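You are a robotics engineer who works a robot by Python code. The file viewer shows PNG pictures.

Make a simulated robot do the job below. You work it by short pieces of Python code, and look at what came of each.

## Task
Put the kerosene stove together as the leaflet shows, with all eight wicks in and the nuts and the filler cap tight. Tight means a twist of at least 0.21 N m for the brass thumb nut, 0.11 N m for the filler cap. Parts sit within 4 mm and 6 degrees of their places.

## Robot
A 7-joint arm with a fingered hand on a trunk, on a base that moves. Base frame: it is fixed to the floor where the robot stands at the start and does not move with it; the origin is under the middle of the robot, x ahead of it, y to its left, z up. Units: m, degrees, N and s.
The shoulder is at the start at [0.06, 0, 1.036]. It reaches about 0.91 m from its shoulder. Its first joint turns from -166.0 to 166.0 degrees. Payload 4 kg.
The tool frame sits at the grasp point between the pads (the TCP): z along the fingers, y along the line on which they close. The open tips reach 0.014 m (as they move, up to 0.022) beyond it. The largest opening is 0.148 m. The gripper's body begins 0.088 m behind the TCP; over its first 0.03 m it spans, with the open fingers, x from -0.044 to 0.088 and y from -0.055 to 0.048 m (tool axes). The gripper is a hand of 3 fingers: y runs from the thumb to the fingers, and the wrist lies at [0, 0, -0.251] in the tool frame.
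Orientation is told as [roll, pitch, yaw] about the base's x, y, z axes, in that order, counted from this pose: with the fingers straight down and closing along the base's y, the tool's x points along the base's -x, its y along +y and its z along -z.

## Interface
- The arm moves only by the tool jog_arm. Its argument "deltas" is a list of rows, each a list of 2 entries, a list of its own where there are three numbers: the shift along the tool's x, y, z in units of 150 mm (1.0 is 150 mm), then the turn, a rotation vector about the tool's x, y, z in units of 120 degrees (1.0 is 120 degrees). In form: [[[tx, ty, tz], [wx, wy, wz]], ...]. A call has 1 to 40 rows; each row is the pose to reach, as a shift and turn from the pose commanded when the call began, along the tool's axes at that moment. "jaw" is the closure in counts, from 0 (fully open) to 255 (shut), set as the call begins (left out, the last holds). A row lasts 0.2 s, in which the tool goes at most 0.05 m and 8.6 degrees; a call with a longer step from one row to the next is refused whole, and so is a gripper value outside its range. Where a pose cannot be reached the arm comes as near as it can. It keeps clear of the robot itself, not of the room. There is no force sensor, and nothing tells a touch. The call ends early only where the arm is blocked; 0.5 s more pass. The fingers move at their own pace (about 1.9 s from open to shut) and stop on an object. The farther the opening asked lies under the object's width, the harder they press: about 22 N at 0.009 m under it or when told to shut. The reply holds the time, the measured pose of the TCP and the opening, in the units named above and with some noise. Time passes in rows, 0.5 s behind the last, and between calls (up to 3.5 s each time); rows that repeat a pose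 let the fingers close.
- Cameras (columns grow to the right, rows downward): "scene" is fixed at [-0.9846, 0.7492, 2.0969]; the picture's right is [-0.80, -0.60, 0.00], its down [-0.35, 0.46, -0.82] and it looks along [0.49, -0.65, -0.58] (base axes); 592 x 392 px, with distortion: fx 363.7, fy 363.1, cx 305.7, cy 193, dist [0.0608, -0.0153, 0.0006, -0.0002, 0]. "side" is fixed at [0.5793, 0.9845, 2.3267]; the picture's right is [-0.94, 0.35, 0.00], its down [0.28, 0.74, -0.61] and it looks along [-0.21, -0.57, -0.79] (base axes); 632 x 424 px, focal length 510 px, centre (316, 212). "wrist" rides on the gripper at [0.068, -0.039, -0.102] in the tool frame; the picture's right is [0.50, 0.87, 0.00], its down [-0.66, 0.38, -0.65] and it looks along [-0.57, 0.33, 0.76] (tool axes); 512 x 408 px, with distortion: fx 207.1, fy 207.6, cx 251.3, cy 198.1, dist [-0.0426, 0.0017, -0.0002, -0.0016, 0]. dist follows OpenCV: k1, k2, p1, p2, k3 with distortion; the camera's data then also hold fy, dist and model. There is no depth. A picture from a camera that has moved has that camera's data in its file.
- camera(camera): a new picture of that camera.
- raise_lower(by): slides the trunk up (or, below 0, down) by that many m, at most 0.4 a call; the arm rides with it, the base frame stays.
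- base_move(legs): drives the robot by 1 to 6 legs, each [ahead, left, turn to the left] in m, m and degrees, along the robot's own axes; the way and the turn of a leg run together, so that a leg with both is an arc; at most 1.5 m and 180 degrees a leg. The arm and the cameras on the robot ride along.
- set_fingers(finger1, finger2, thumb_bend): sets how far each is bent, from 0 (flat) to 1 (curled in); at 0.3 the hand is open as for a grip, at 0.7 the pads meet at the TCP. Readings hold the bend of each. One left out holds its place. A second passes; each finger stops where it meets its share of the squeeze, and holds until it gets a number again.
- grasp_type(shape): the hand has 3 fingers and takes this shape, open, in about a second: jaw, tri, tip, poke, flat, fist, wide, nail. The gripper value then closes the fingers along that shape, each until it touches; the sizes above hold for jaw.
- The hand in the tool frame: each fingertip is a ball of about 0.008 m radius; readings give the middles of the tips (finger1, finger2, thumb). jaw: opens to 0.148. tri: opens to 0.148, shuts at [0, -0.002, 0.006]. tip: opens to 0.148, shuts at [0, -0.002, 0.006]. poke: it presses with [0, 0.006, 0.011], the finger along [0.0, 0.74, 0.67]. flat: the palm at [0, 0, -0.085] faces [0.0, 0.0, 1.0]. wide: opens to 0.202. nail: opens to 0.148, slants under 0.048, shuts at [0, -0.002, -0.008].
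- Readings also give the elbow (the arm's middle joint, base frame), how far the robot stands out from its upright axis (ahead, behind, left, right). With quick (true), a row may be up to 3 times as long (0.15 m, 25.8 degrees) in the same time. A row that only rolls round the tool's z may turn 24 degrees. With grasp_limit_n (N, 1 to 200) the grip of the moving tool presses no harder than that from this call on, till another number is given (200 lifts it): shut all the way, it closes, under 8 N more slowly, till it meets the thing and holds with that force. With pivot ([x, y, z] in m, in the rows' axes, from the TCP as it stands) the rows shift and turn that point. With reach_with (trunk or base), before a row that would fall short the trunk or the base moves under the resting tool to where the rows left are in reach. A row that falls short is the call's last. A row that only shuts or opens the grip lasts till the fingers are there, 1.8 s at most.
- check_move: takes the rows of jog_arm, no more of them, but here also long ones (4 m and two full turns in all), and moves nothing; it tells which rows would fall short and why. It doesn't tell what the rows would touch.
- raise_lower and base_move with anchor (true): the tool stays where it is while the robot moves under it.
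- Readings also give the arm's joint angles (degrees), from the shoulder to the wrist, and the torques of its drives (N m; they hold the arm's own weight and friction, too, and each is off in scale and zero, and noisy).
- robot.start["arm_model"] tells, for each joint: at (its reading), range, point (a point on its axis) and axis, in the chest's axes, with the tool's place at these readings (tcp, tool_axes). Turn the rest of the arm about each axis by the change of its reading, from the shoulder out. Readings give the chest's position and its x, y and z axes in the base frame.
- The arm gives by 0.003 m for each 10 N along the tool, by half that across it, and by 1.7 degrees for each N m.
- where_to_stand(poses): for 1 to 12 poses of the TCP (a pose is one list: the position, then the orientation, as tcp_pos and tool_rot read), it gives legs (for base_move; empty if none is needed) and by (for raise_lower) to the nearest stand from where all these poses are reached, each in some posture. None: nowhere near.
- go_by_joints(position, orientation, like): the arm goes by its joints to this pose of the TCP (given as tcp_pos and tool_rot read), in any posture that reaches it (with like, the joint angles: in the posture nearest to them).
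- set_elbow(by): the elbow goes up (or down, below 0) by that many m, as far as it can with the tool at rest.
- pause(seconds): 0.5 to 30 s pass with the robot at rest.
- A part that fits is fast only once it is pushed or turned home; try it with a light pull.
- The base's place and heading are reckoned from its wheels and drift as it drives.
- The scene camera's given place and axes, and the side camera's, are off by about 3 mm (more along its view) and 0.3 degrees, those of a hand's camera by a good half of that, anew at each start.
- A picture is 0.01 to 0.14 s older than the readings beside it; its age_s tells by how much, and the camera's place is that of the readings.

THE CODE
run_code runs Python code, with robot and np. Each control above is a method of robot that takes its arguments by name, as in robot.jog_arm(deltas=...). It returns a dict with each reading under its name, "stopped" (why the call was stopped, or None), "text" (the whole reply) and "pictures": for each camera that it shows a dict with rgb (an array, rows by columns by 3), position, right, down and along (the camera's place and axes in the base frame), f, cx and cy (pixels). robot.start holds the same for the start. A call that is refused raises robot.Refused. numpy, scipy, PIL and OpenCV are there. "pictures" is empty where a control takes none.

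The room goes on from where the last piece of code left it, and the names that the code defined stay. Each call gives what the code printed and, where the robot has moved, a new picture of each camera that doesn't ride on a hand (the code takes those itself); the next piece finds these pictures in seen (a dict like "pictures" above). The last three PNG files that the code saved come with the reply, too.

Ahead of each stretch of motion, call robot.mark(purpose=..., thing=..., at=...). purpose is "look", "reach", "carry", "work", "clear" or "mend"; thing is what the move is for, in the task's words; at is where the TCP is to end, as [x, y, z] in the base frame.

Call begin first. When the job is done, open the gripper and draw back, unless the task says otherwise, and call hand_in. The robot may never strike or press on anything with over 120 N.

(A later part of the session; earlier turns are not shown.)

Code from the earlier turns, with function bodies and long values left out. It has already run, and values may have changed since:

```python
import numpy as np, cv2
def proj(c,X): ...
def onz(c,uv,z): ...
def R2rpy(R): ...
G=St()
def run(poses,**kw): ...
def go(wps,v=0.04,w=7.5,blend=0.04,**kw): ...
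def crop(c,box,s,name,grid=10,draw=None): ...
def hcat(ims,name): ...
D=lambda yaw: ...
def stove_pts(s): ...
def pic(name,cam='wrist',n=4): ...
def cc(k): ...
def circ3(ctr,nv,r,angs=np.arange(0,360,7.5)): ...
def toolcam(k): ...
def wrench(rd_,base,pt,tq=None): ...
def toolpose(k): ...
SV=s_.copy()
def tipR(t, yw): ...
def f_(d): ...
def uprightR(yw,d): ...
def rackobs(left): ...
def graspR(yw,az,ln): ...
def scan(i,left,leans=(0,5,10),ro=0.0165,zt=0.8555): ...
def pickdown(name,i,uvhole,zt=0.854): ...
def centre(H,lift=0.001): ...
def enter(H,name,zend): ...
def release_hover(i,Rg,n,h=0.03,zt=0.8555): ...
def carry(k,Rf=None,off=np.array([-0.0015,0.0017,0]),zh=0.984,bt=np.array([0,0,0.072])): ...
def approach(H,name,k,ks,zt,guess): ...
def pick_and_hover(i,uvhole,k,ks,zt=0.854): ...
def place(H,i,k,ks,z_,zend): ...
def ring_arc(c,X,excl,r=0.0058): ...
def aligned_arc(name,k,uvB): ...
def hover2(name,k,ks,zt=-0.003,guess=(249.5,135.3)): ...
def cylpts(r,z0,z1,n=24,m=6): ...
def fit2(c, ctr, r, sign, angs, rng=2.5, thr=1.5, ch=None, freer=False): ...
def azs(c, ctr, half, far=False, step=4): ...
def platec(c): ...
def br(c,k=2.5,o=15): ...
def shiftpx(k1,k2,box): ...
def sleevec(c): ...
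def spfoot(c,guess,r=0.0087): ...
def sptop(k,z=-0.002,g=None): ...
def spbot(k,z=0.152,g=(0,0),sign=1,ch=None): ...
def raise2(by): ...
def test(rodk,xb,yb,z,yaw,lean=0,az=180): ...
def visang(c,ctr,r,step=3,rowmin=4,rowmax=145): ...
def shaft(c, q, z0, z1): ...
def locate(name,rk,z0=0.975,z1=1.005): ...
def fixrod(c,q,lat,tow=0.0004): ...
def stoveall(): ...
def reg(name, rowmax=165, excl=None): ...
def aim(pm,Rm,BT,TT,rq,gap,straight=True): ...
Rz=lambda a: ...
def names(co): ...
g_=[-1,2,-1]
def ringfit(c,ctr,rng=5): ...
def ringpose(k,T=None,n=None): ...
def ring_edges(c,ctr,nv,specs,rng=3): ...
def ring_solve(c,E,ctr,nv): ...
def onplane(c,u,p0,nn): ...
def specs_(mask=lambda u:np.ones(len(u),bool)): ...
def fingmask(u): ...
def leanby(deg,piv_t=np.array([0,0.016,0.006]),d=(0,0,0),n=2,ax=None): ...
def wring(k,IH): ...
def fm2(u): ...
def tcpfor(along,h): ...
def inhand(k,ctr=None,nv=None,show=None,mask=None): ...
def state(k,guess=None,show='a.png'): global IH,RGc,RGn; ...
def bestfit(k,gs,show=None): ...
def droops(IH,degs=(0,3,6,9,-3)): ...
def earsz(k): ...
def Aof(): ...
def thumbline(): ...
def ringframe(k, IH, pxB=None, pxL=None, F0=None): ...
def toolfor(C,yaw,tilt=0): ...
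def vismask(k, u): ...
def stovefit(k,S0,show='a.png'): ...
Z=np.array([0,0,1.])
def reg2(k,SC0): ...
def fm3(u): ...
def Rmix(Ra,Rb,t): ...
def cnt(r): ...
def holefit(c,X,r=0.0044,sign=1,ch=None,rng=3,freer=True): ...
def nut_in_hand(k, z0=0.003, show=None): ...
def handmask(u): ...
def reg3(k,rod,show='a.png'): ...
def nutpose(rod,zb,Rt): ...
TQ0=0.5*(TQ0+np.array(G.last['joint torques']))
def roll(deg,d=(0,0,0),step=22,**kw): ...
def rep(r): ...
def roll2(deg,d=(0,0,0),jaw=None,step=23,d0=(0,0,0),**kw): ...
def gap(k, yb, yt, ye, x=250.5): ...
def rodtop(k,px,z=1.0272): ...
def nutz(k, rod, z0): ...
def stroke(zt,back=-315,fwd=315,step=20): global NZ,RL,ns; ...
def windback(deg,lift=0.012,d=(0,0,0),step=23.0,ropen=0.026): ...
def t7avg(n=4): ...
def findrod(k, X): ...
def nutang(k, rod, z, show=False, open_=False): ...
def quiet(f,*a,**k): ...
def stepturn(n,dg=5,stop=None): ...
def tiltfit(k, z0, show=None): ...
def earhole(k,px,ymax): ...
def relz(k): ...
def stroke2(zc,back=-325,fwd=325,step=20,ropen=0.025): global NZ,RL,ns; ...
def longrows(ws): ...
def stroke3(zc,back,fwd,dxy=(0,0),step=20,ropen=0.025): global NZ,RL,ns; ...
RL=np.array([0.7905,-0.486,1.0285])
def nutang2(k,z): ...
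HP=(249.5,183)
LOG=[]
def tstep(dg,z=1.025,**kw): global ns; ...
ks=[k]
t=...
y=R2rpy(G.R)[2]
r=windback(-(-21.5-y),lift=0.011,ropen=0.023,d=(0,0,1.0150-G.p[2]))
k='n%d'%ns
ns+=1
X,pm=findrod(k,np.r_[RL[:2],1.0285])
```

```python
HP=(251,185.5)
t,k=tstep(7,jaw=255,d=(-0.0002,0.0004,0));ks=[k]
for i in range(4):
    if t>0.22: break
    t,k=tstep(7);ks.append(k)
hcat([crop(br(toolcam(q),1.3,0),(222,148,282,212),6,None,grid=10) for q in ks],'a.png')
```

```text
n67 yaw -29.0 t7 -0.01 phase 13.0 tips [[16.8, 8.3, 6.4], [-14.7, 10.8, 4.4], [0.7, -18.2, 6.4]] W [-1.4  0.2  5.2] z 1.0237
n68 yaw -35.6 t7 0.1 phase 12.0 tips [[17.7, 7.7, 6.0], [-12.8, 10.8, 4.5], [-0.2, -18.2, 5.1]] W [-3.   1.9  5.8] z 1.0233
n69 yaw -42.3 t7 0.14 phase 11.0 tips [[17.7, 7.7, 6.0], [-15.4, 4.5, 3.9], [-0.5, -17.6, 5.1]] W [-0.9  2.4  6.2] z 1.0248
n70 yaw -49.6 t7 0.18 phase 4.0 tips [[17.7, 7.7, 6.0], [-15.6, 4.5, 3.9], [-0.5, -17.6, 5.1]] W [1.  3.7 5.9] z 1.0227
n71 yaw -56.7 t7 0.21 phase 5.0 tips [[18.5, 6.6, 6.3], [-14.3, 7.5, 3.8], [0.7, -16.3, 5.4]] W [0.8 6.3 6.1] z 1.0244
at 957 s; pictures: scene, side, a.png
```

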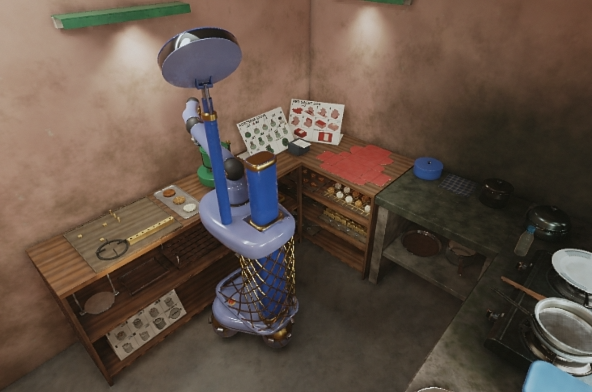

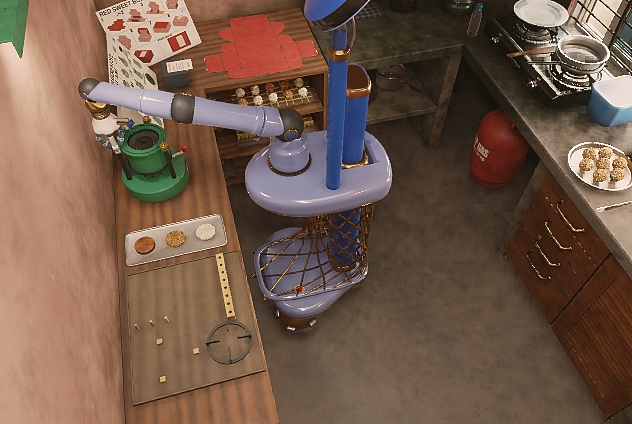

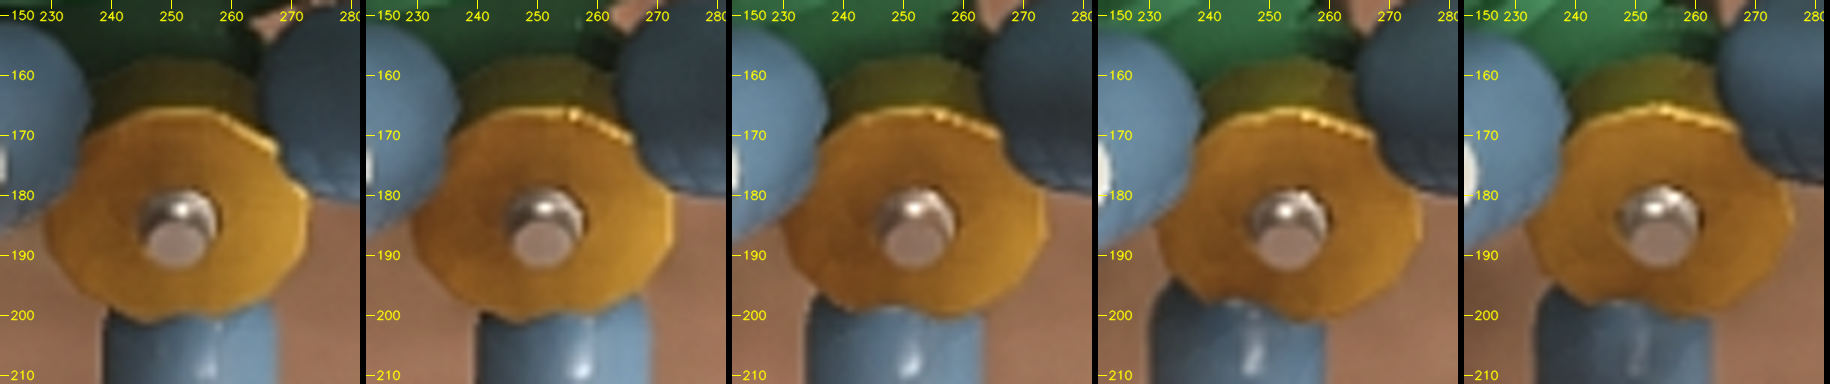

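```python
y=R2rpy(G.R)[2]
r=windback(-(-6-y),lift=0.008,ropen=0.0225,d=(0,0,0.0006),step=18);rep(r)
r=run([(G.p.copy(),G.R.copy())],jaw=255);rep(r)
k='n%d'%ns;ns+=1;quiet(pic,k);nutang2(k,1.025);ks=[k]
for i in range(4):
    t,k=tstep(7.5);ks.append(k)
    if t>0.25: break
hcat([crop(br(toolcam(q),1.3,0),(222,148,282,212),6,None,grid=10) for q in ks],'a.png')
```

```text
q7 -123.2 t7 -0.05 tcp [0.7925, -0.4867, 1.0255] yaw -6.2 W [-0.5  0.1  5.1] tips [[19.9, 10.4, 6.2], [-18.9, 10.7, 5.9], [0.5, -23.4, 6.3]]
q7 -123.1 t7 -0.09 tcp [0.7922, -0.486, 1.024] yaw -6.4 W [0.7 1.2 5.7] tips [[16.5, 9.1, 5.3], [-15.4, 8.1, 4.4], [-0.1, -18.0, 6.5]]
nut-tcp [-1.5  0.6  1.1]
n72 corner az 13.0 cost 38.0 worst 77.9 n 88 apothem 0.01311 yaw -6.4
n73 yaw -13.6 t7 -0.06 phase 11.0 tips [[16.9, 7.5, 5.8], [-14.6, 10.2, 5.1], [-0.3, -17.3, 5.2]] W [-0.9  1.9  6.5] z 1.0238
n74 yaw -21.3 t7 -0.01 phase 10.0 tips [[18.0, 5.6, 5.0], [-13.5, 10.7, 4.9], [0.3, -16.5, 5.2]] W [0.3 0.8 6.7] z 1.0238
n75 yaw -28.6 t7 0.11 phase 8.0 tips [[18.9, 5.2, 5.2], [-13.5, 10.7, 4.9], [0.3, -16.5, 5.2]] W [3.3 0.9 6.9] z 1.024
n76 yaw -35.9 t7 0.19 phase 28.0 tips [[17.1, 6.2, 5.0], [-13.6, 11.6, 4.4], [0.3, -16.5, 5.2]] W [2.  0.  6.4] z 1.0241
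at 963 s; pictures: scene, side, a.png
```

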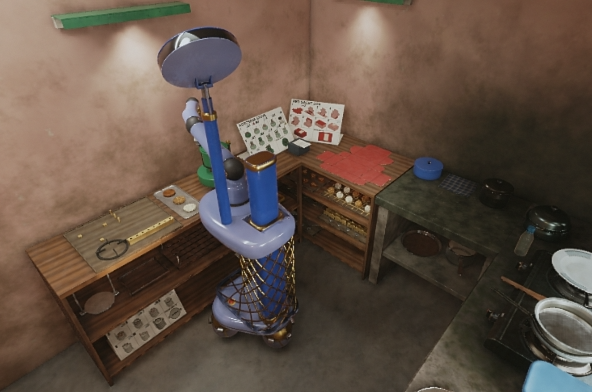

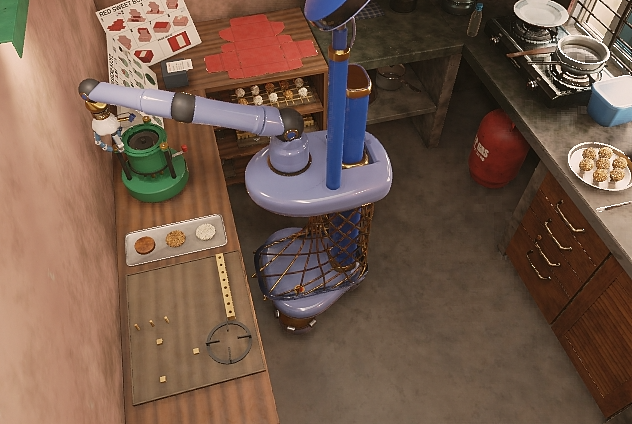

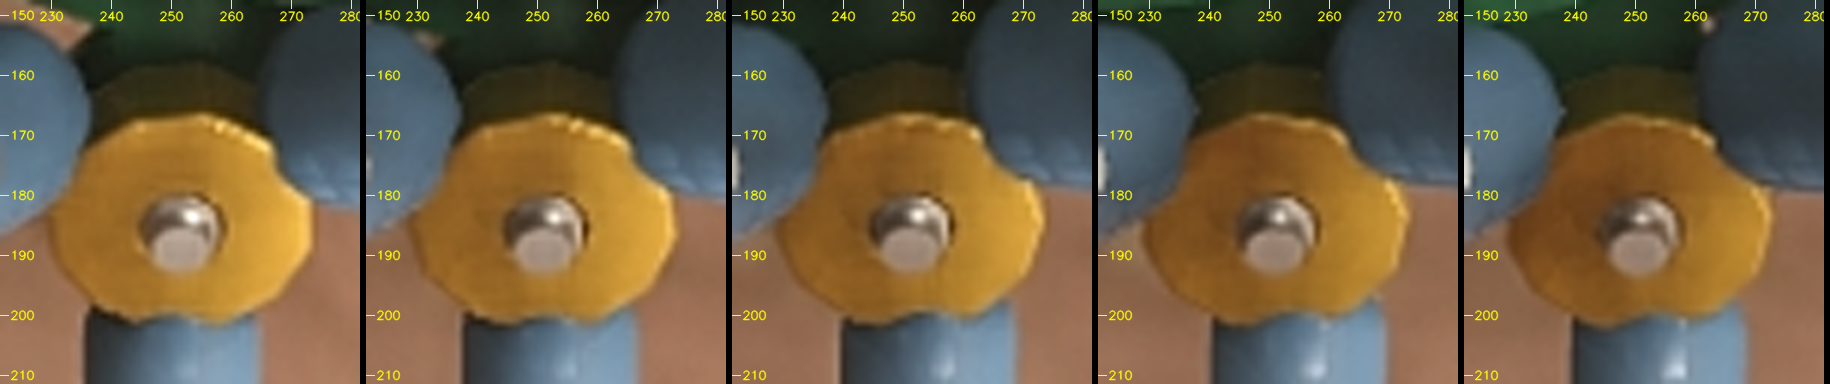

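```python
ks=[k]
for i in range(2):
    t,k=tstep(6);ks.append(k)
    if t<0.12: break
hcat([crop(br(toolcam(q),1.4,0),(222,148,282,212),9,None,grid=10) for q in ks],'a.png')
```

```text
n77 yaw -41.9 t7 0.2 phase 19.0 tips [[17.0, 6.9, 4.8], [-14.6, 9.9, 5.1], [0.3, -16.5, 5.2]] W [2.7 0.3 6.5] z 1.0241
n78 yaw -48.7 t7 -0.01 phase 19.0 tips [[-10.6, 5.0, -7.1], [-8.5, -9.9, -3.0], [0.7, -9.7, 2.3]] W [3.5 7.4 6.2] z 1.0248
at 965 s; pictures: scene, side, a.png
```

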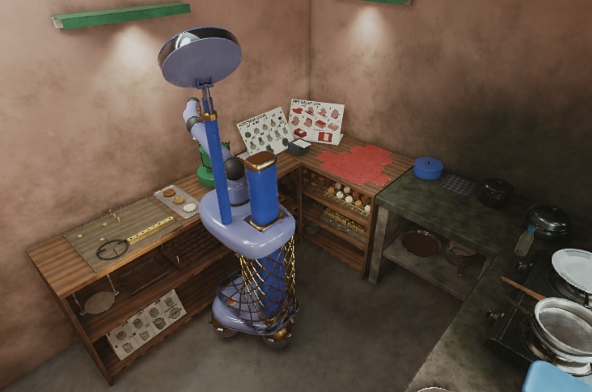

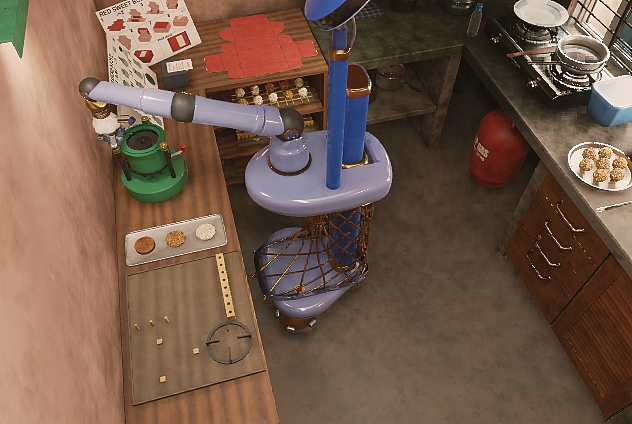

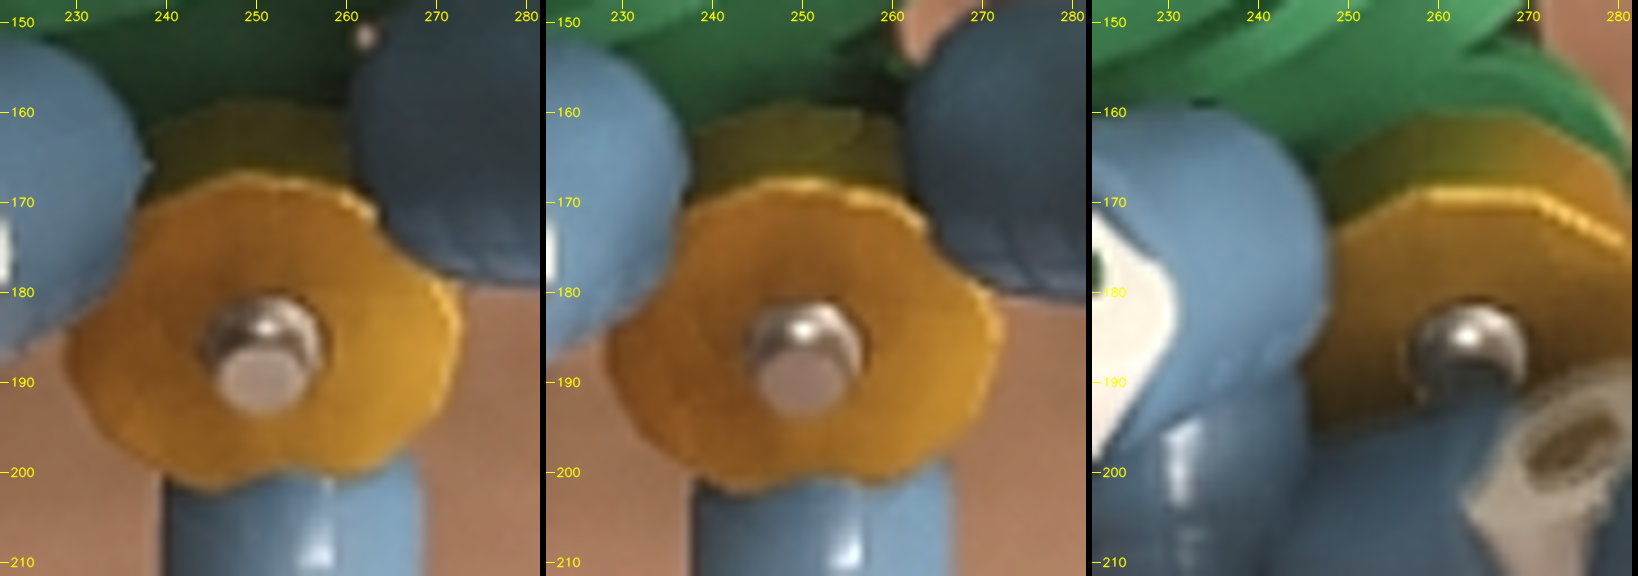

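```python
robot.mark(purpose='mend',thing='brass thumb nut',at=[0.792,-0.486,1.045])
r=run([(G.p+[0,0,0.010],G.R.copy()),(G.p+[0,0,0.022],G.R.copy())],jaw=cnt(0.016),grasp_limit_n=3);rep(r)
k='n%d'%ns;ns+=1;pic(k);kk=k
crop(br(cc(k),1.3,5),(0,0,512,408),2.5,'b.png',grid=20,draw=[(circ3(np.r_[SV[:2],0.9962],Z,0.0527),),(circ3(np.r_[SV[:2],1.0096],Z,0.0574),)]);
```

```text
q7 -82.2 t7 -0.07 tcp [0.7919, -0.486, 1.0462] yaw -48.5 W [-0.8  0.1  4.5] tips [[13.2, 8.2, 5.5], [-13.5, 6.1, 6.0], [-0.2, -14.8, 5.1]]
n79 cam-tcp [ 0.7909 -0.4858  1.0477] [ -0.17   0.33 -48.48] minus cmd mm [-2.1 -0.8 10.1] read-cmd [-1.  -1.   8.6]
at 966 s; pictures: scene, side, b.png
```

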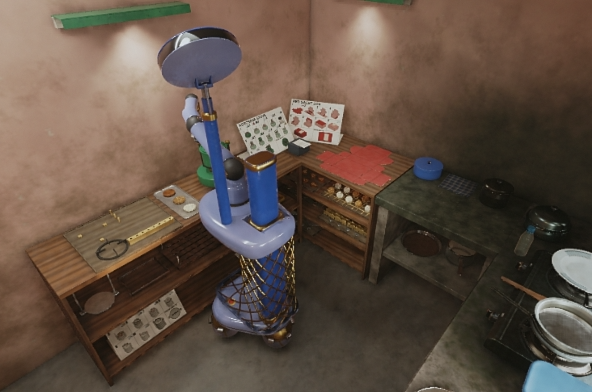

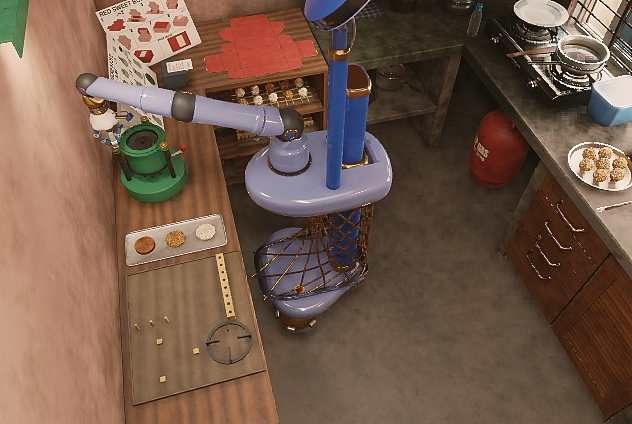

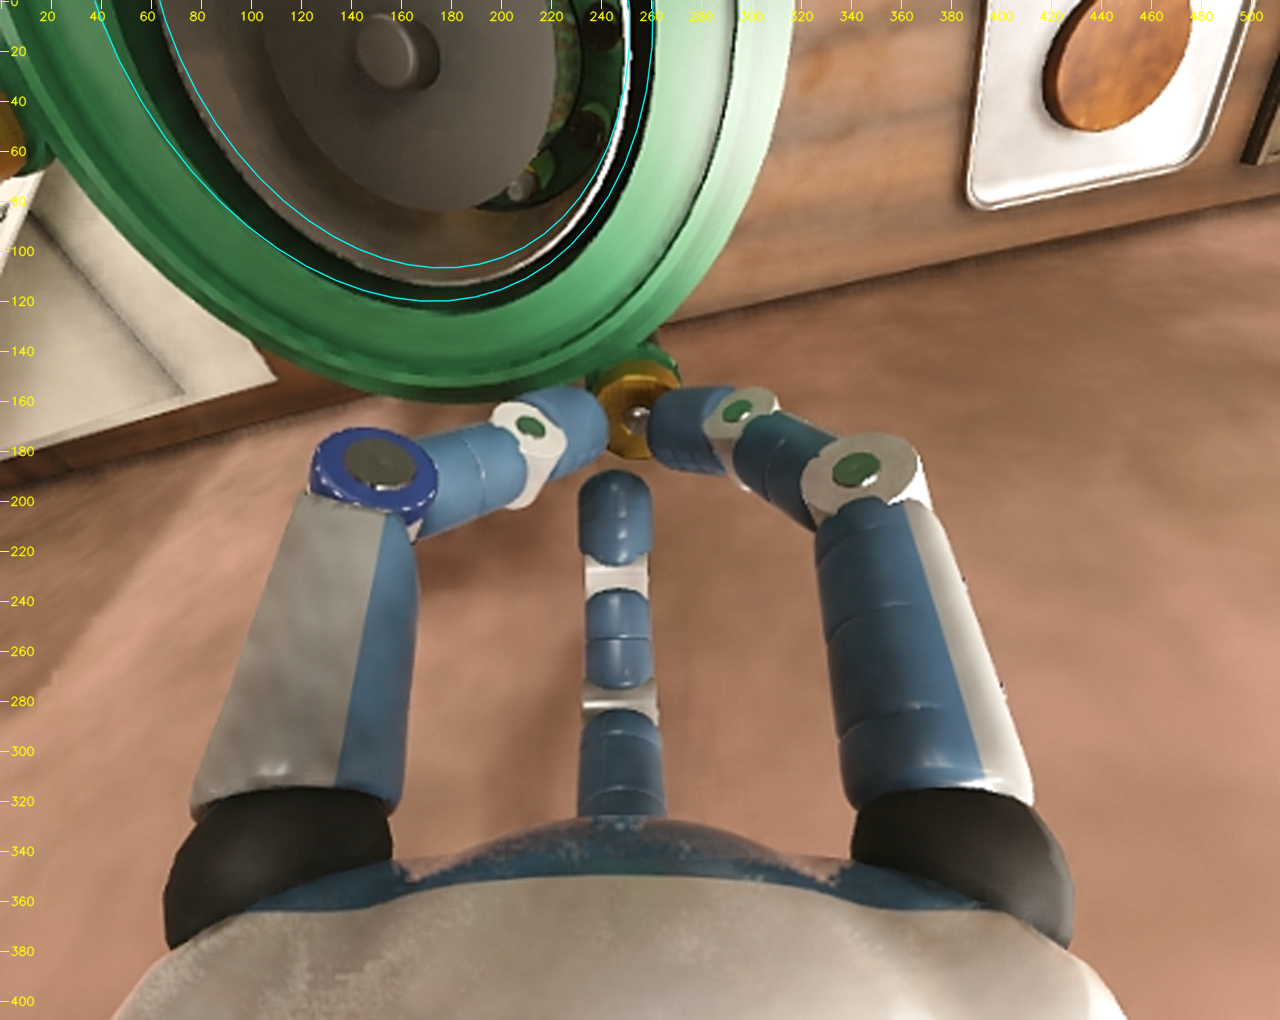

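```python
c=cc(kk);pm,Rm=toolpose(kk)
A_=np.arange(0,360,2.);S0=np.r_[SV[:2]+[0.003,0.001],0.9962];u=proj(c,circ3(S0,Z,0.0527,A_));v=(u[:,1]>4)&(u[:,0]>4)
s=fit2(c,S0,0.0527,'ridge',A_[v],rng=5,thr=8,freer=True);print('sleeve',s[:4])
S1=np.r_[SV[:2]+[0.002,0.001],1.0096];u=proj(c,circ3(S1,Z,0.0574,A_));v=(u[:,1]>4)&(u[:,0]>4)
s=fit2(c,S1,0.0574,1,A_[v],rng=5,thr=4,ch=g_,freer=True);print('ring',s[:4])
HP=(254.5,165.5);print('nut',onz(c,HP,1.0236))
X=onz(c,HP,1.0236);s=fit2(c,X,0.0133,0,131.5+30+np.r_[np.arange(-50,50,3.),np.arange(150,215,3.)],rng=2,thr=3,ch=[0.5,1,-1.2]);print(s[:4])
pic('sd1','side',n=6)
st=robot.start['pictures']['side']
hcat([crop(br(st,1.1,0),(105,105,205,215),8,None,grid=10),crop(br(G.pics['sd1'],1.1,0),(105,105,205,215),8,None,grid=10)],'a.png')
crop(br(c,2,5),(225,130,285,195),14,'b.png',grid=10,draw=[(circ3(s[0],Z,0.0133),)]);
```

```text
sleeve (array([ 0.6988, -0.5096,  0.9962]), np.float64(0.05232427897468144), 86, np.float64(0.12))
ring (array([ 0.699 , -0.5075,  1.0096]), np.float64(0.056135094160138926), 95, np.float64(0.17))
nut [ 0.7922 -0.483   1.0236]
(array([ 0.7935, -0.4841,  1.0236]), np.float64(0.013300019472559552), 54, np.float64(0.33))
at 966 s; pictures: a.png, b.png
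```

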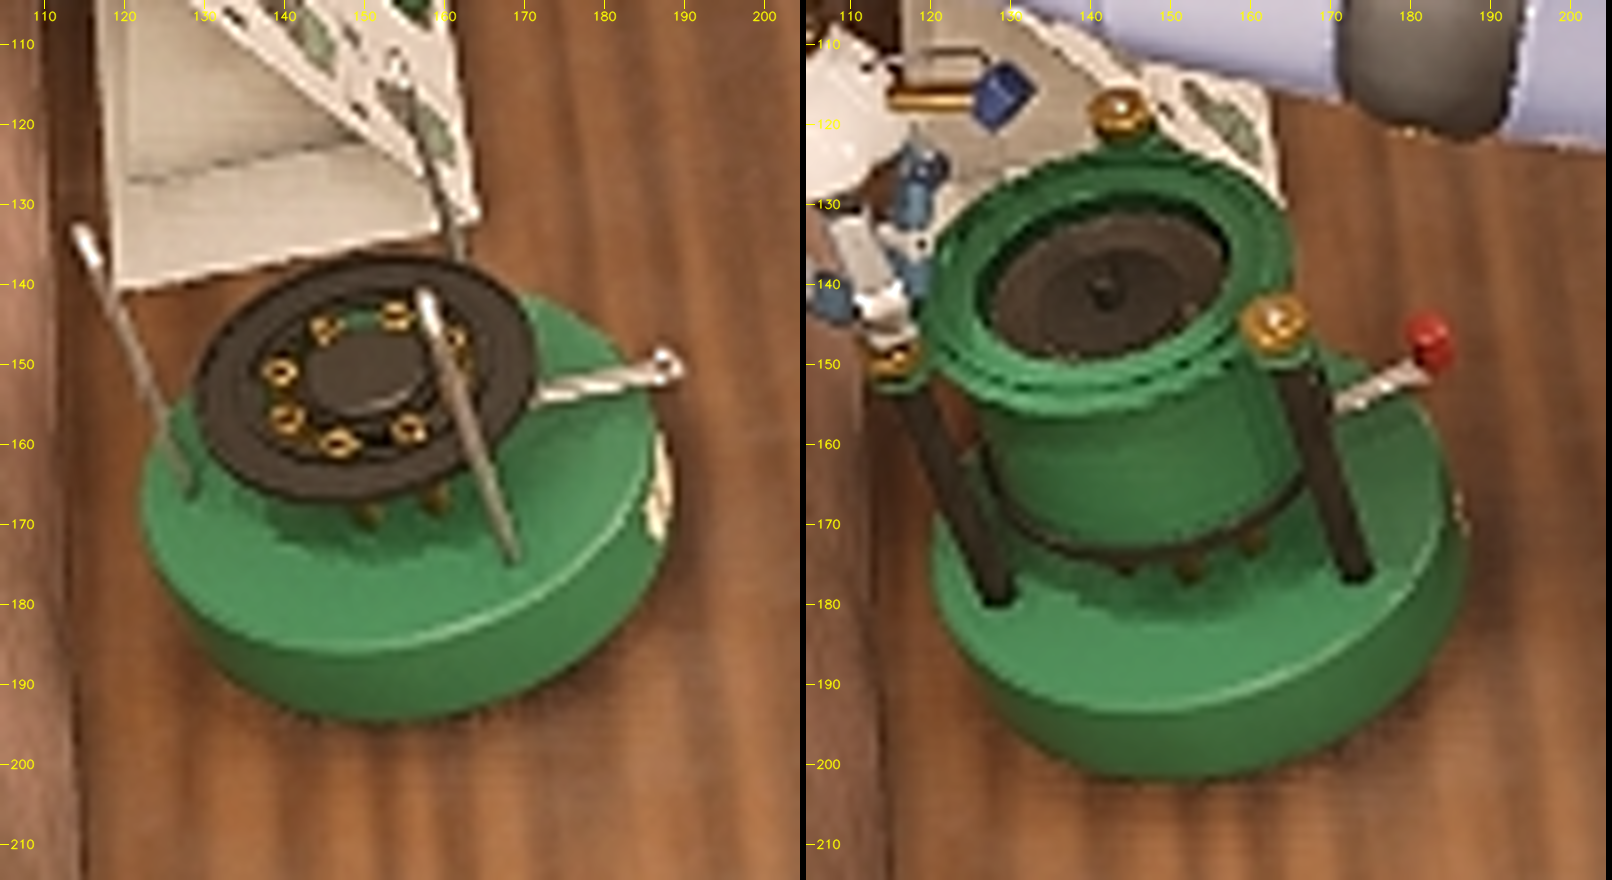

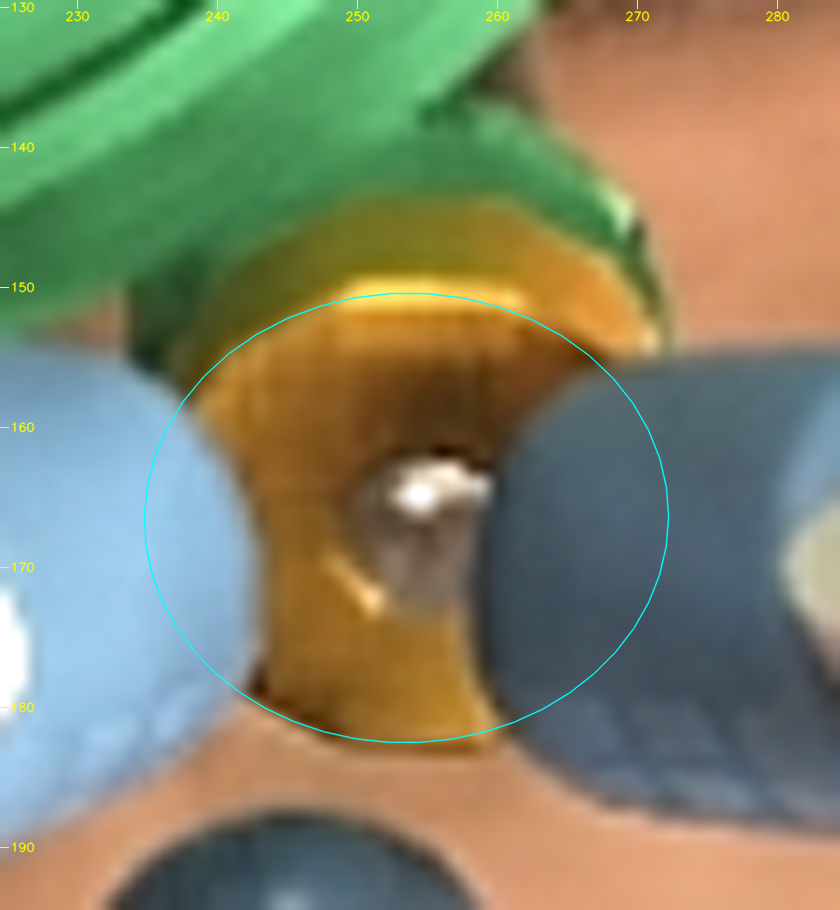

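```python
sd=G.pics['sd1']
def blob(c,px,rad=2):
    Y=c['rgb'].astype(float)[...,2];x,y=int(round(px[0])),int(round(px[1]));w=Y[y-rad:y+rad+1,x-rad:x+rad+1];w=np.clip(w-np.percentile(w,55),0,None)**2
    yy,xx=np.mgrid[y-rad:y+rad+1,x-rad:x+rad+1];return np.array([(w*xx).sum(),(w*yy).sum()])/w.sum()
P0={k:onz(st,px,1.025) for k,px in (('B',(114.9,134.2)),('L',(157.6,142.2)),('R',(154,112.6)))}
P1={k:onz(sd,blob(sd,px),1.026) for k,px in (('L',(163,144)),('R',(144,118.3)))}
def ctr2(L,R):
    d=L-R;a=np.degrees(np.arctan2(d[1],d[0]))-90;m=(L+R)/2;return m[:2]+0.0488*np.array([np.cos(np.radians(a)),np.sin(np.radians(a))]),a,np.linalg.norm(d)
c0=ctr2(P0['L'],P0['R']);c1=ctr2(P1['L'],P1['R']);print(c0,c1,'shift',c1[0]-c0[0],np.linalg.norm(c1[0]-c0[0]),'turn',c1[1]-c0[1],np.mean(list(P0.values()),0))
# tank's foot outline
for c_,g in ((st,c0[0]),(sd,c1[0])):
    s=fit2(c_,np.r_[g,0.787],0.119,0,np.arange(50,170,3.),rng=2.5,thr=2,ch=[-1,1,0]);print(s[:4])
print(SV[:3])
```

```text
(array([ 0.6948, -0.5477]), np.float64(-4.934259894080228), np.float64(0.16561341099418134)) (array([ 0.705 , -0.5109]), np.float64(14.671181069692352), np.float64(0.16954457662811737)) shift [0.0103 0.0368] 0.03821043582279541 turn 19.60544096377258 [ 0.6951 -0.5481  1.025 ]
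(array([ 0.6936, -0.5509,  0.787 ]), np.float64(0.11900000421872221), 40, np.float64(0.5))
(array([ 0.7056, -0.5159,  0.787 ]), np.float64(0.11900000391392206), 40, np.float64(0.52))
[ 0.6945 -0.508  11.5   ]
at 966 s; pictures: none, as the robot has not moved
```

```python
SV[0],SV[1],SV[2]=0.6978,-0.5078,13.5
RL=stove_pts(SV)['rodL'];RL[2]=1.0272;print(RL)
robot.mark(purpose='reach',thing='brass thumb nut',at=[0.630,-0.437,1.025])
p=G.p.copy()
wps=[(np.array([0.72,-0.462,1.055]),D(-30)),(np.array([0.632,-0.4365,1.045]),D(-8.5)),(np.array([0.632,-0.4365,1.0345]),D(-8.5))]
r=go(wps,v=[0.035,0.035,0.012],blend=[0.04,0.008],jaw=cnt(0.0235),grasp_limit_n=200);rep(r)
k='n%d'%ns;ns+=1;pic(k);X,pm=findrod(k,RL);nutang(k,X,1.0236,open_=False)
crop(br(cc(k),1.3,0),(195,115,305,215),8,'a.png',grid=10,draw=[(circ3(np.r_[X[:2],1.0236],Z,0.0135),)]);
```

```text
[ 0.6306 -0.437   1.0272]
q7 -136.4 t7 -0.09 tcp [0.6301, -0.4358, 1.043] yaw -9.0 W [-0.2 -0.6 -0.5] tips [[20.3, 11.9, 5.8], [-21.1, 10.6, 6.3], [-0.1, -23.9, 5.8]]
n80 cam-tcp [ 0.6312 -0.4368  1.0431] [ 0.33 -0.66 -9.01] minus cmd mm [-0.8 -0.3  8.6] read-cmd [-1.9  0.7  8.5]
n80 rod [ 0.6305 -0.4378] res 0.12 score 8.6 px [248.3 170.3] tcp z 1.0431 rod-tcp [-0.2 -1.5]
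n80 corner az 8.0 cost 32.2 worst 74.8 n 88 apothem 0.0133 yaw -9.0
at 968 s; pictures: scene, side, a.png
```

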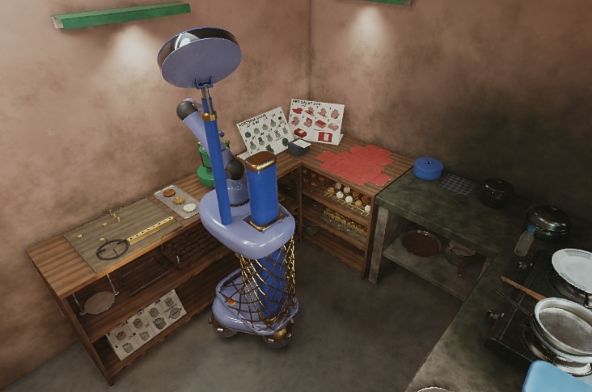

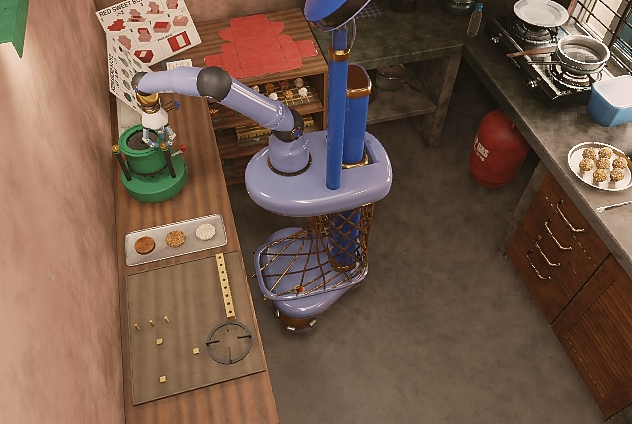

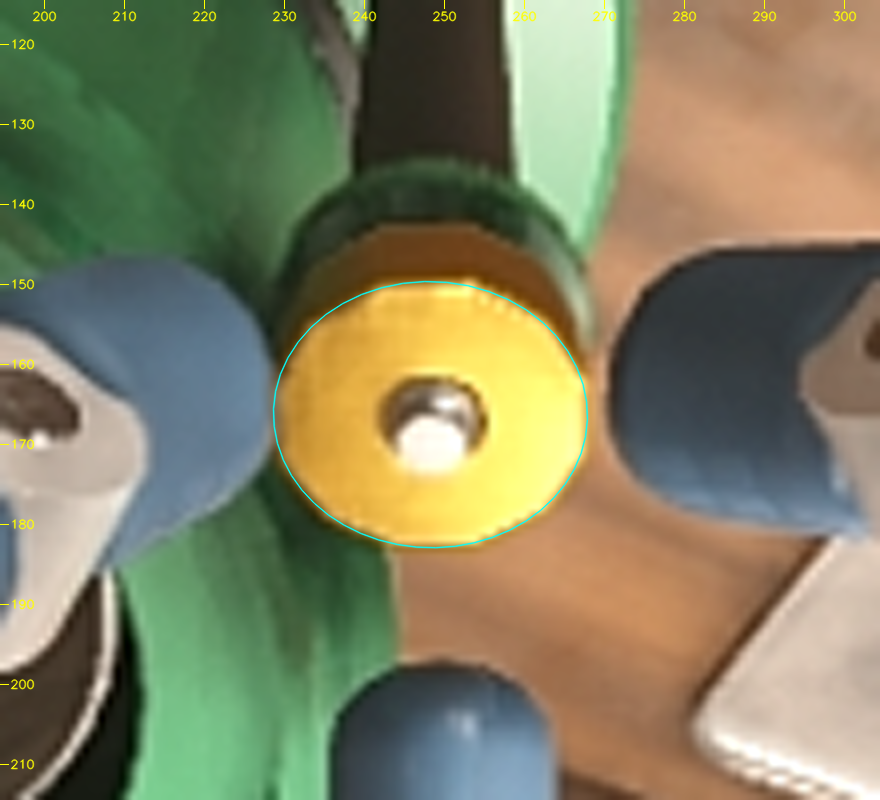

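```python
robot.mark(purpose='work',thing='brass thumb nut',at=[0.6305,-0.4375,1.024])
d=np.array([-0.0002,-0.0014,1.0238-1.0431])
r=run([(G.p+d*[1,1,0.5],G.R.copy()),(G.p+d,G.R.copy())]);rep(r)
k='n%d'%ns;ns+=1;pic(k);X,pm=findrod(k,RL);dv=X-pm
if np.linalg.norm(dv[:2])<0.002:
    r=run([(G.p.copy(),G.R.copy())],jaw=cnt(0.013));rep(r)
    HP=(250.5,186);ks=[k]
    for dg in (8,7.5,7.5,6):
        t,k=tstep(dg,z=1.0236);ks.append(k)
        if t>0.24 or np.linalg.norm(np.array(G.last['fingertips'])[:,:2],axis=1).min()<0.0135: break
    hcat([crop(br(toolcam(q),1.1,0),(222,148,282,212),6,None,grid=10) for q in ks],'a.png')
```

```text
q7 -137.5 t7 -0.02 tcp [0.6306, -0.4381, 1.022] yaw -8.9 W [-0.3  0.5 -0.9] tips [[20.3, 11.9, 5.8], [-21.1, 10.6, 6.3], [-0.3, -23.0, 5.5]]
n81 cam-tcp [ 0.6297 -0.439   1.0247] [ 0.26 -0.74 -8.97] minus cmd mm [-2.1 -1.1  9.5] read-cmd [-1.2 -0.2  6.8]
n81 rod [ 0.6298 -0.4386] res 0.11 score 7.5 px [250.3 189.2] tcp z 1.0233 rod-tcp [-0.4 -0.1]
q7 -137.5 t7 -0.06 tcp [0.63, -0.437, 1.0229] yaw -9.0 W [ 0.8 -0.5 -1.4] tips [[11.8, 8.2, 4.1], [-11.8, 8.5, 5.3], [-0.1, -15.8, 6.1]]
n82 yaw -16.9 t7 -0.08 phase 10.0 tips [[11.8, 8.2, 4.1], [-10.0, 9.7, 3.6], [0.1, -15.5, 5.2]] W [-0.  -1.4 -1.3] z 1.0242
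n83 yaw -24.4 t7 -0.1 phase 9.0 tips [[12.9, 7.6, 4.2], [-8.0, 9.1, 3.6], [-0.1, -15.9, 5.7]] W [-1.  -2.3 -0.2] z 1.0242
at 971 s; pictures: scene, side, a.png
```

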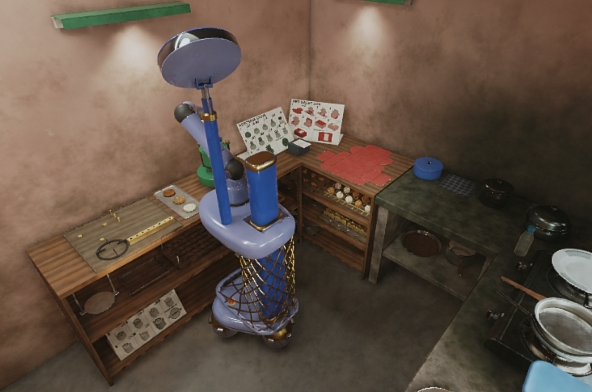

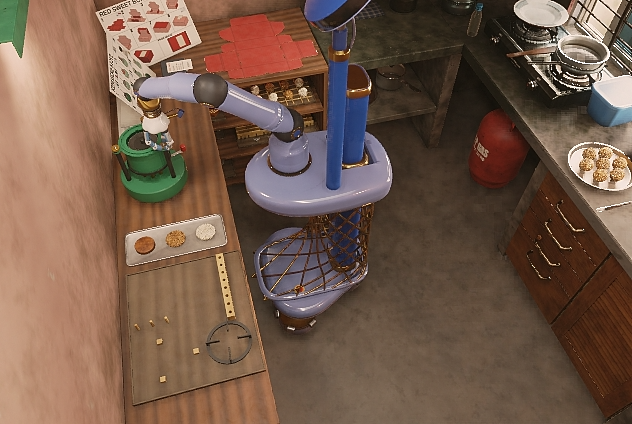

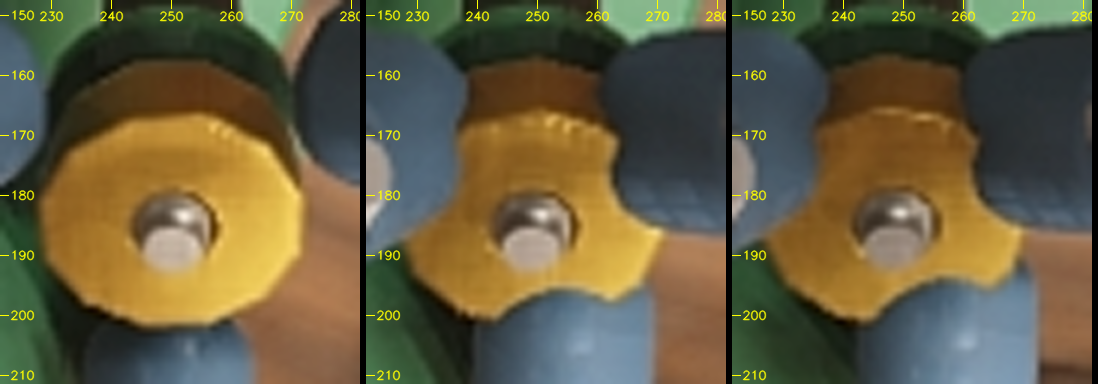

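```python
HP=(249,185.5);ks=[k]
for dg in (7,6,6):
    t,k=tstep(dg,z=1.0236);ks.append(k)
    if t>0.22 or np.linalg.norm(np.array(G.last['fingertips'])[:,:2],axis=1).min()<0.0105 or np.array(G.last['fingertips'])[:,2].min()<0.002: break
hcat([crop(br(toolcam(q),1.1,0),(222,148,282,212),7,None,grid=10) for q in ks],'a.png')
```

```text
n84 yaw -31.3 t7 -0.04 phase 6.0 tips [[12.9, 7.6, 4.2], [-5.5, 11.0, 3.7], [-0.1, -15.9, 5.7]] W [-2.2 -1.9 -0.1] z 1.0241
n85 yaw -37.4 t7 -0.06 phase 0.0 tips [[12.1, 8.4, 4.8], [-5.5, 11.0, 3.7], [-0.1, -15.9, 5.7]] W [-1.3 -1.3 -1.6] z 1.0229
n86 yaw -43.2 t7 0.08 phase 25.0 tips [[13.0, 6.9, 5.4], [-4.7, 12.8, 3.2], [0.5, -17.4, 5.6]] W [-2.9 -1.   1.9] z 1.023
at 973 s; pictures: scene, side, a.png
```

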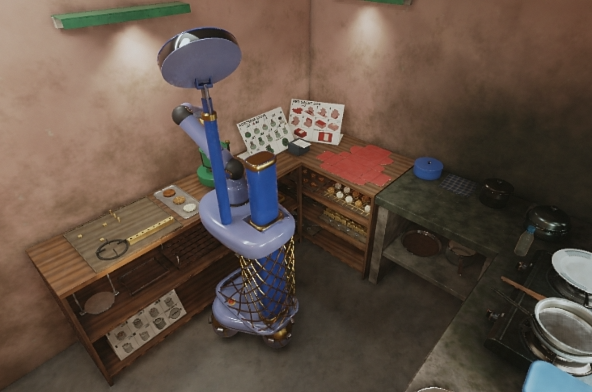

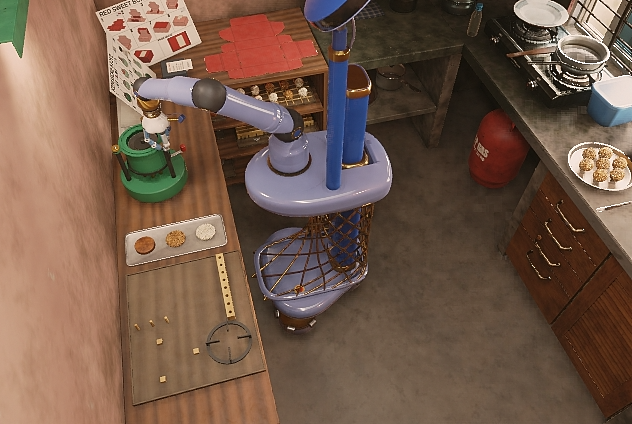

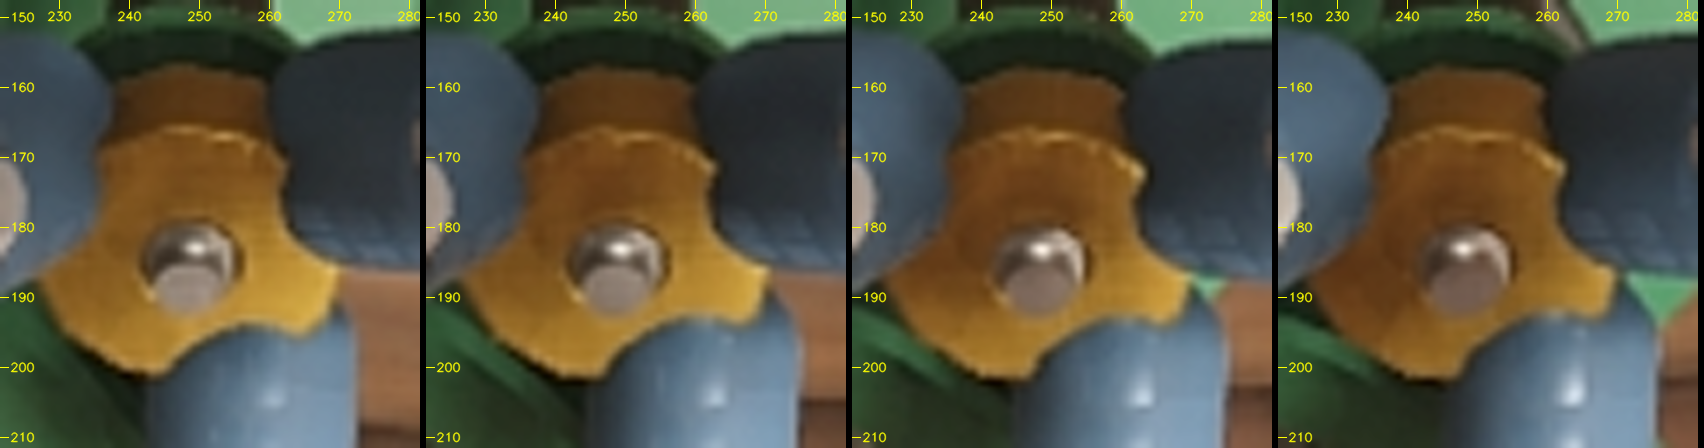

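```python
HP=(248,185.5);ks=[k]
for dg in (6,6,6):
    t,k=tstep(dg,z=1.0236);ks.append(k)
    if t>0.23 or np.linalg.norm(np.array(G.last['fingertips'])[:,:2],axis=1).min()<0.0105 or np.array(G.last['fingertips'])[:,2].min()<0.0015: break
hcat([crop(br(toolcam(q),1.2,0),(222,148,282,212),7,None,grid=10) for q in ks],'a.png')
crop(br(cc(k),1.3,5),(0,0,512,408),2,'b.png',grid=20,draw=[(circ3(np.r_[SV[:2],0.9962],Z,0.0527),),(circ3(np.r_[SV[:2],1.0096],Z,0.0574),)]);
```

```text
n87 yaw -49.6 t7 0.06 phase 25.0 tips [[13.0, 6.9, 5.4], [-4.7, 12.8, 3.2], [0.4, -16.4, 5.1]] W [-2.8  0.1  0.9] z 1.0235
n88 yaw -55.0 t7 0.1 phase 22.0 tips [[14.5, 6.4, 4.8], [-4.7, 12.8, 3.2], [-0.1, -16.3, 5.8]] W [-2.4  1.8  0.1] z 1.0235
n89 yaw -61.5 t7 0.0 phase 19.0 tips [[11.8, 4.5, 4.6], [-5.9, 13.0, 3.9], [-0.1, -16.3, 5.8]] W [-0.4 -3.8  0.6] z 1.0227
at 974 s; pictures: scene, side, a.png, b.png
```

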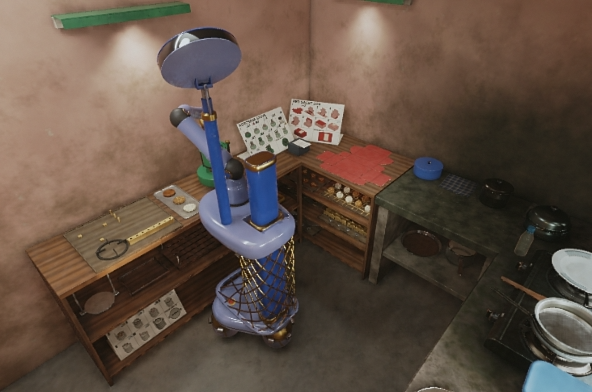

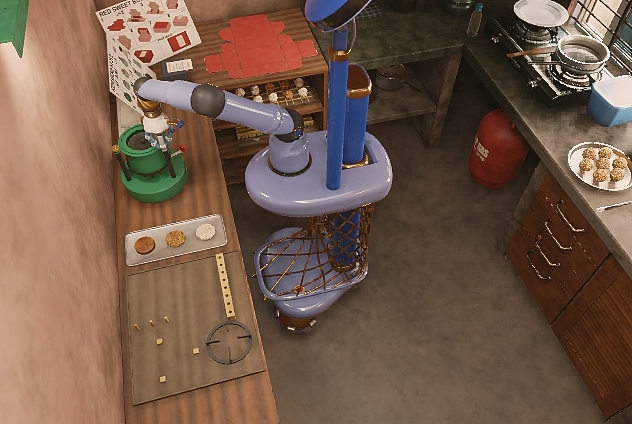

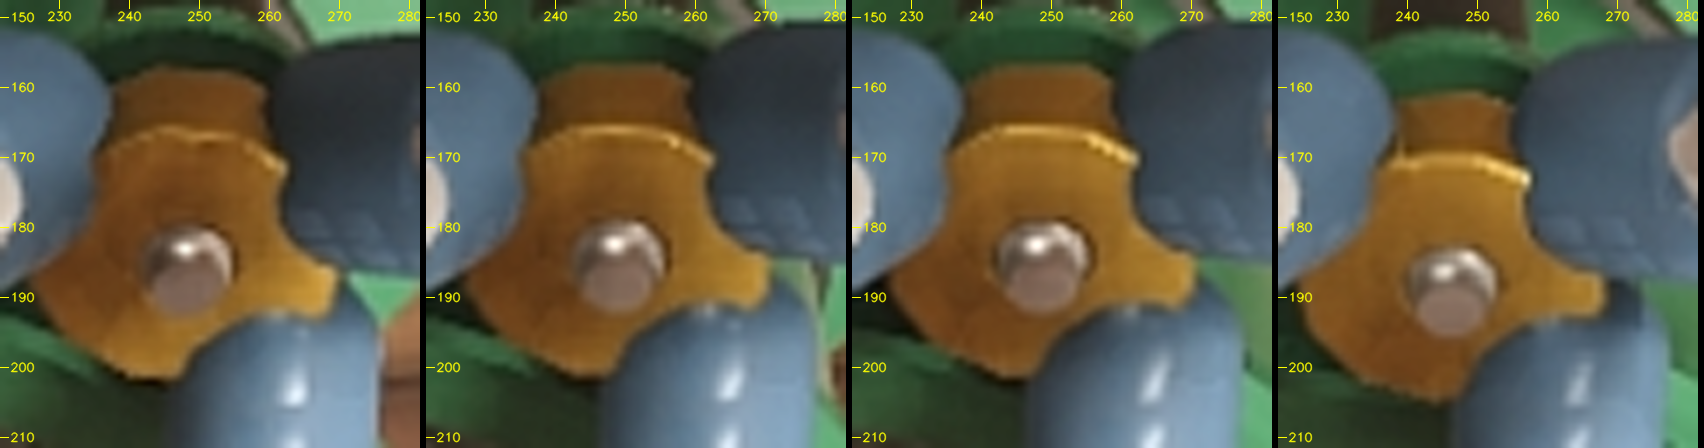

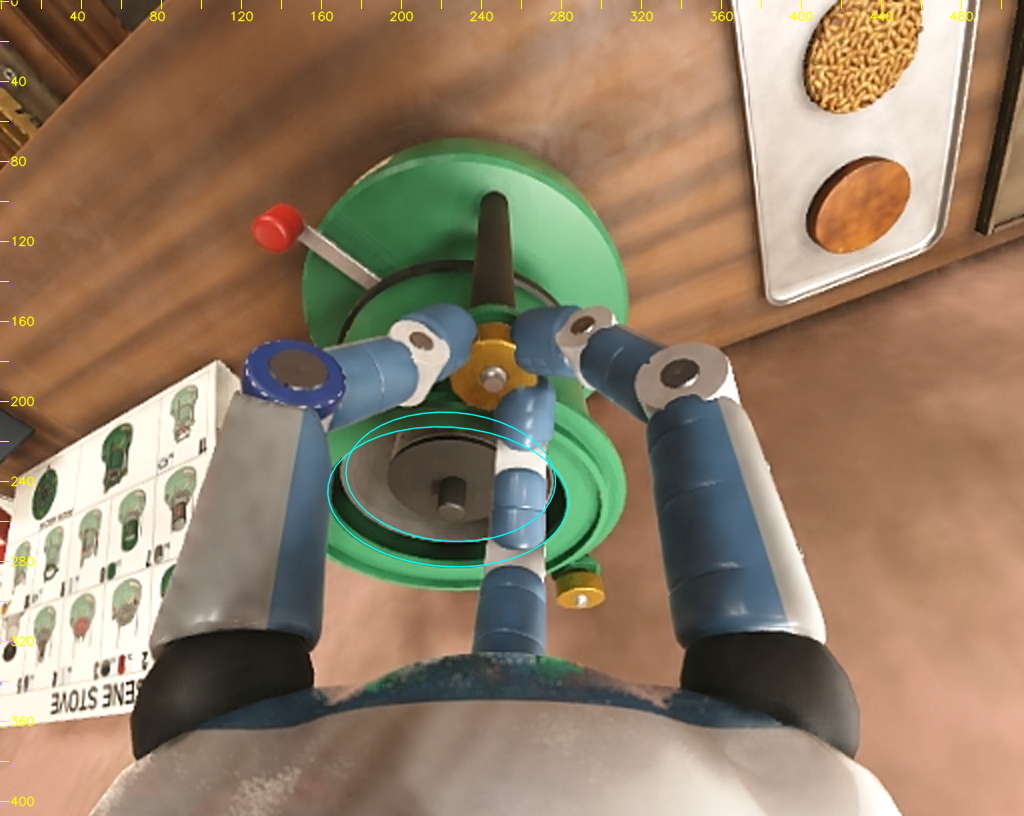

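```python
y=R2rpy(G.R)[2]
robot.mark(purpose='work',thing='brass thumb nut',at=[0.630,-0.438,1.0245])
r=windback(-(-12.5-y),lift=0.011,ropen=0.0235,d=(0,0,0.001),step=18);rep(r)
k='n%d'%ns;ns+=1;pic(k);X,pm=findrod(k,RL);dv=X-pm;nutang(k,X,1.0236,open_=False);print(relz(k))
crop(br(toolcam(k),1.3,0),(195,125,305,225),8,'a.png',grid=10);
```

```text
q7 -134.0 t7 -0.02 tcp [0.6309, -0.4379, 1.0258] yaw -12.9 W [ 0.1 -0.3 -0.3] tips [[20.8, 11.7, 6.3], [-19.6, 12.0, 6.5], [-0.6, -23.7, 5.2]]
n90 cam-tcp [ 0.6309 -0.4394  1.0251] [  0.4   -0.64 -12.89] minus cmd mm [-0.9 -1.5  8.9] read-cmd [-0.9  0.   9.6]
n90 rod [ 0.6308 -0.4389] res 0.06 score 7.5 px [249.9 187.3] tcp z 1.0255 rod-tcp [-0.  -0.2]
n90 corner az 12.0 cost 42.1 worst 77.4 n 88 apothem 0.01347 yaw -12.9
4.0
at 977 s; pictures: scene, side, a.png
```

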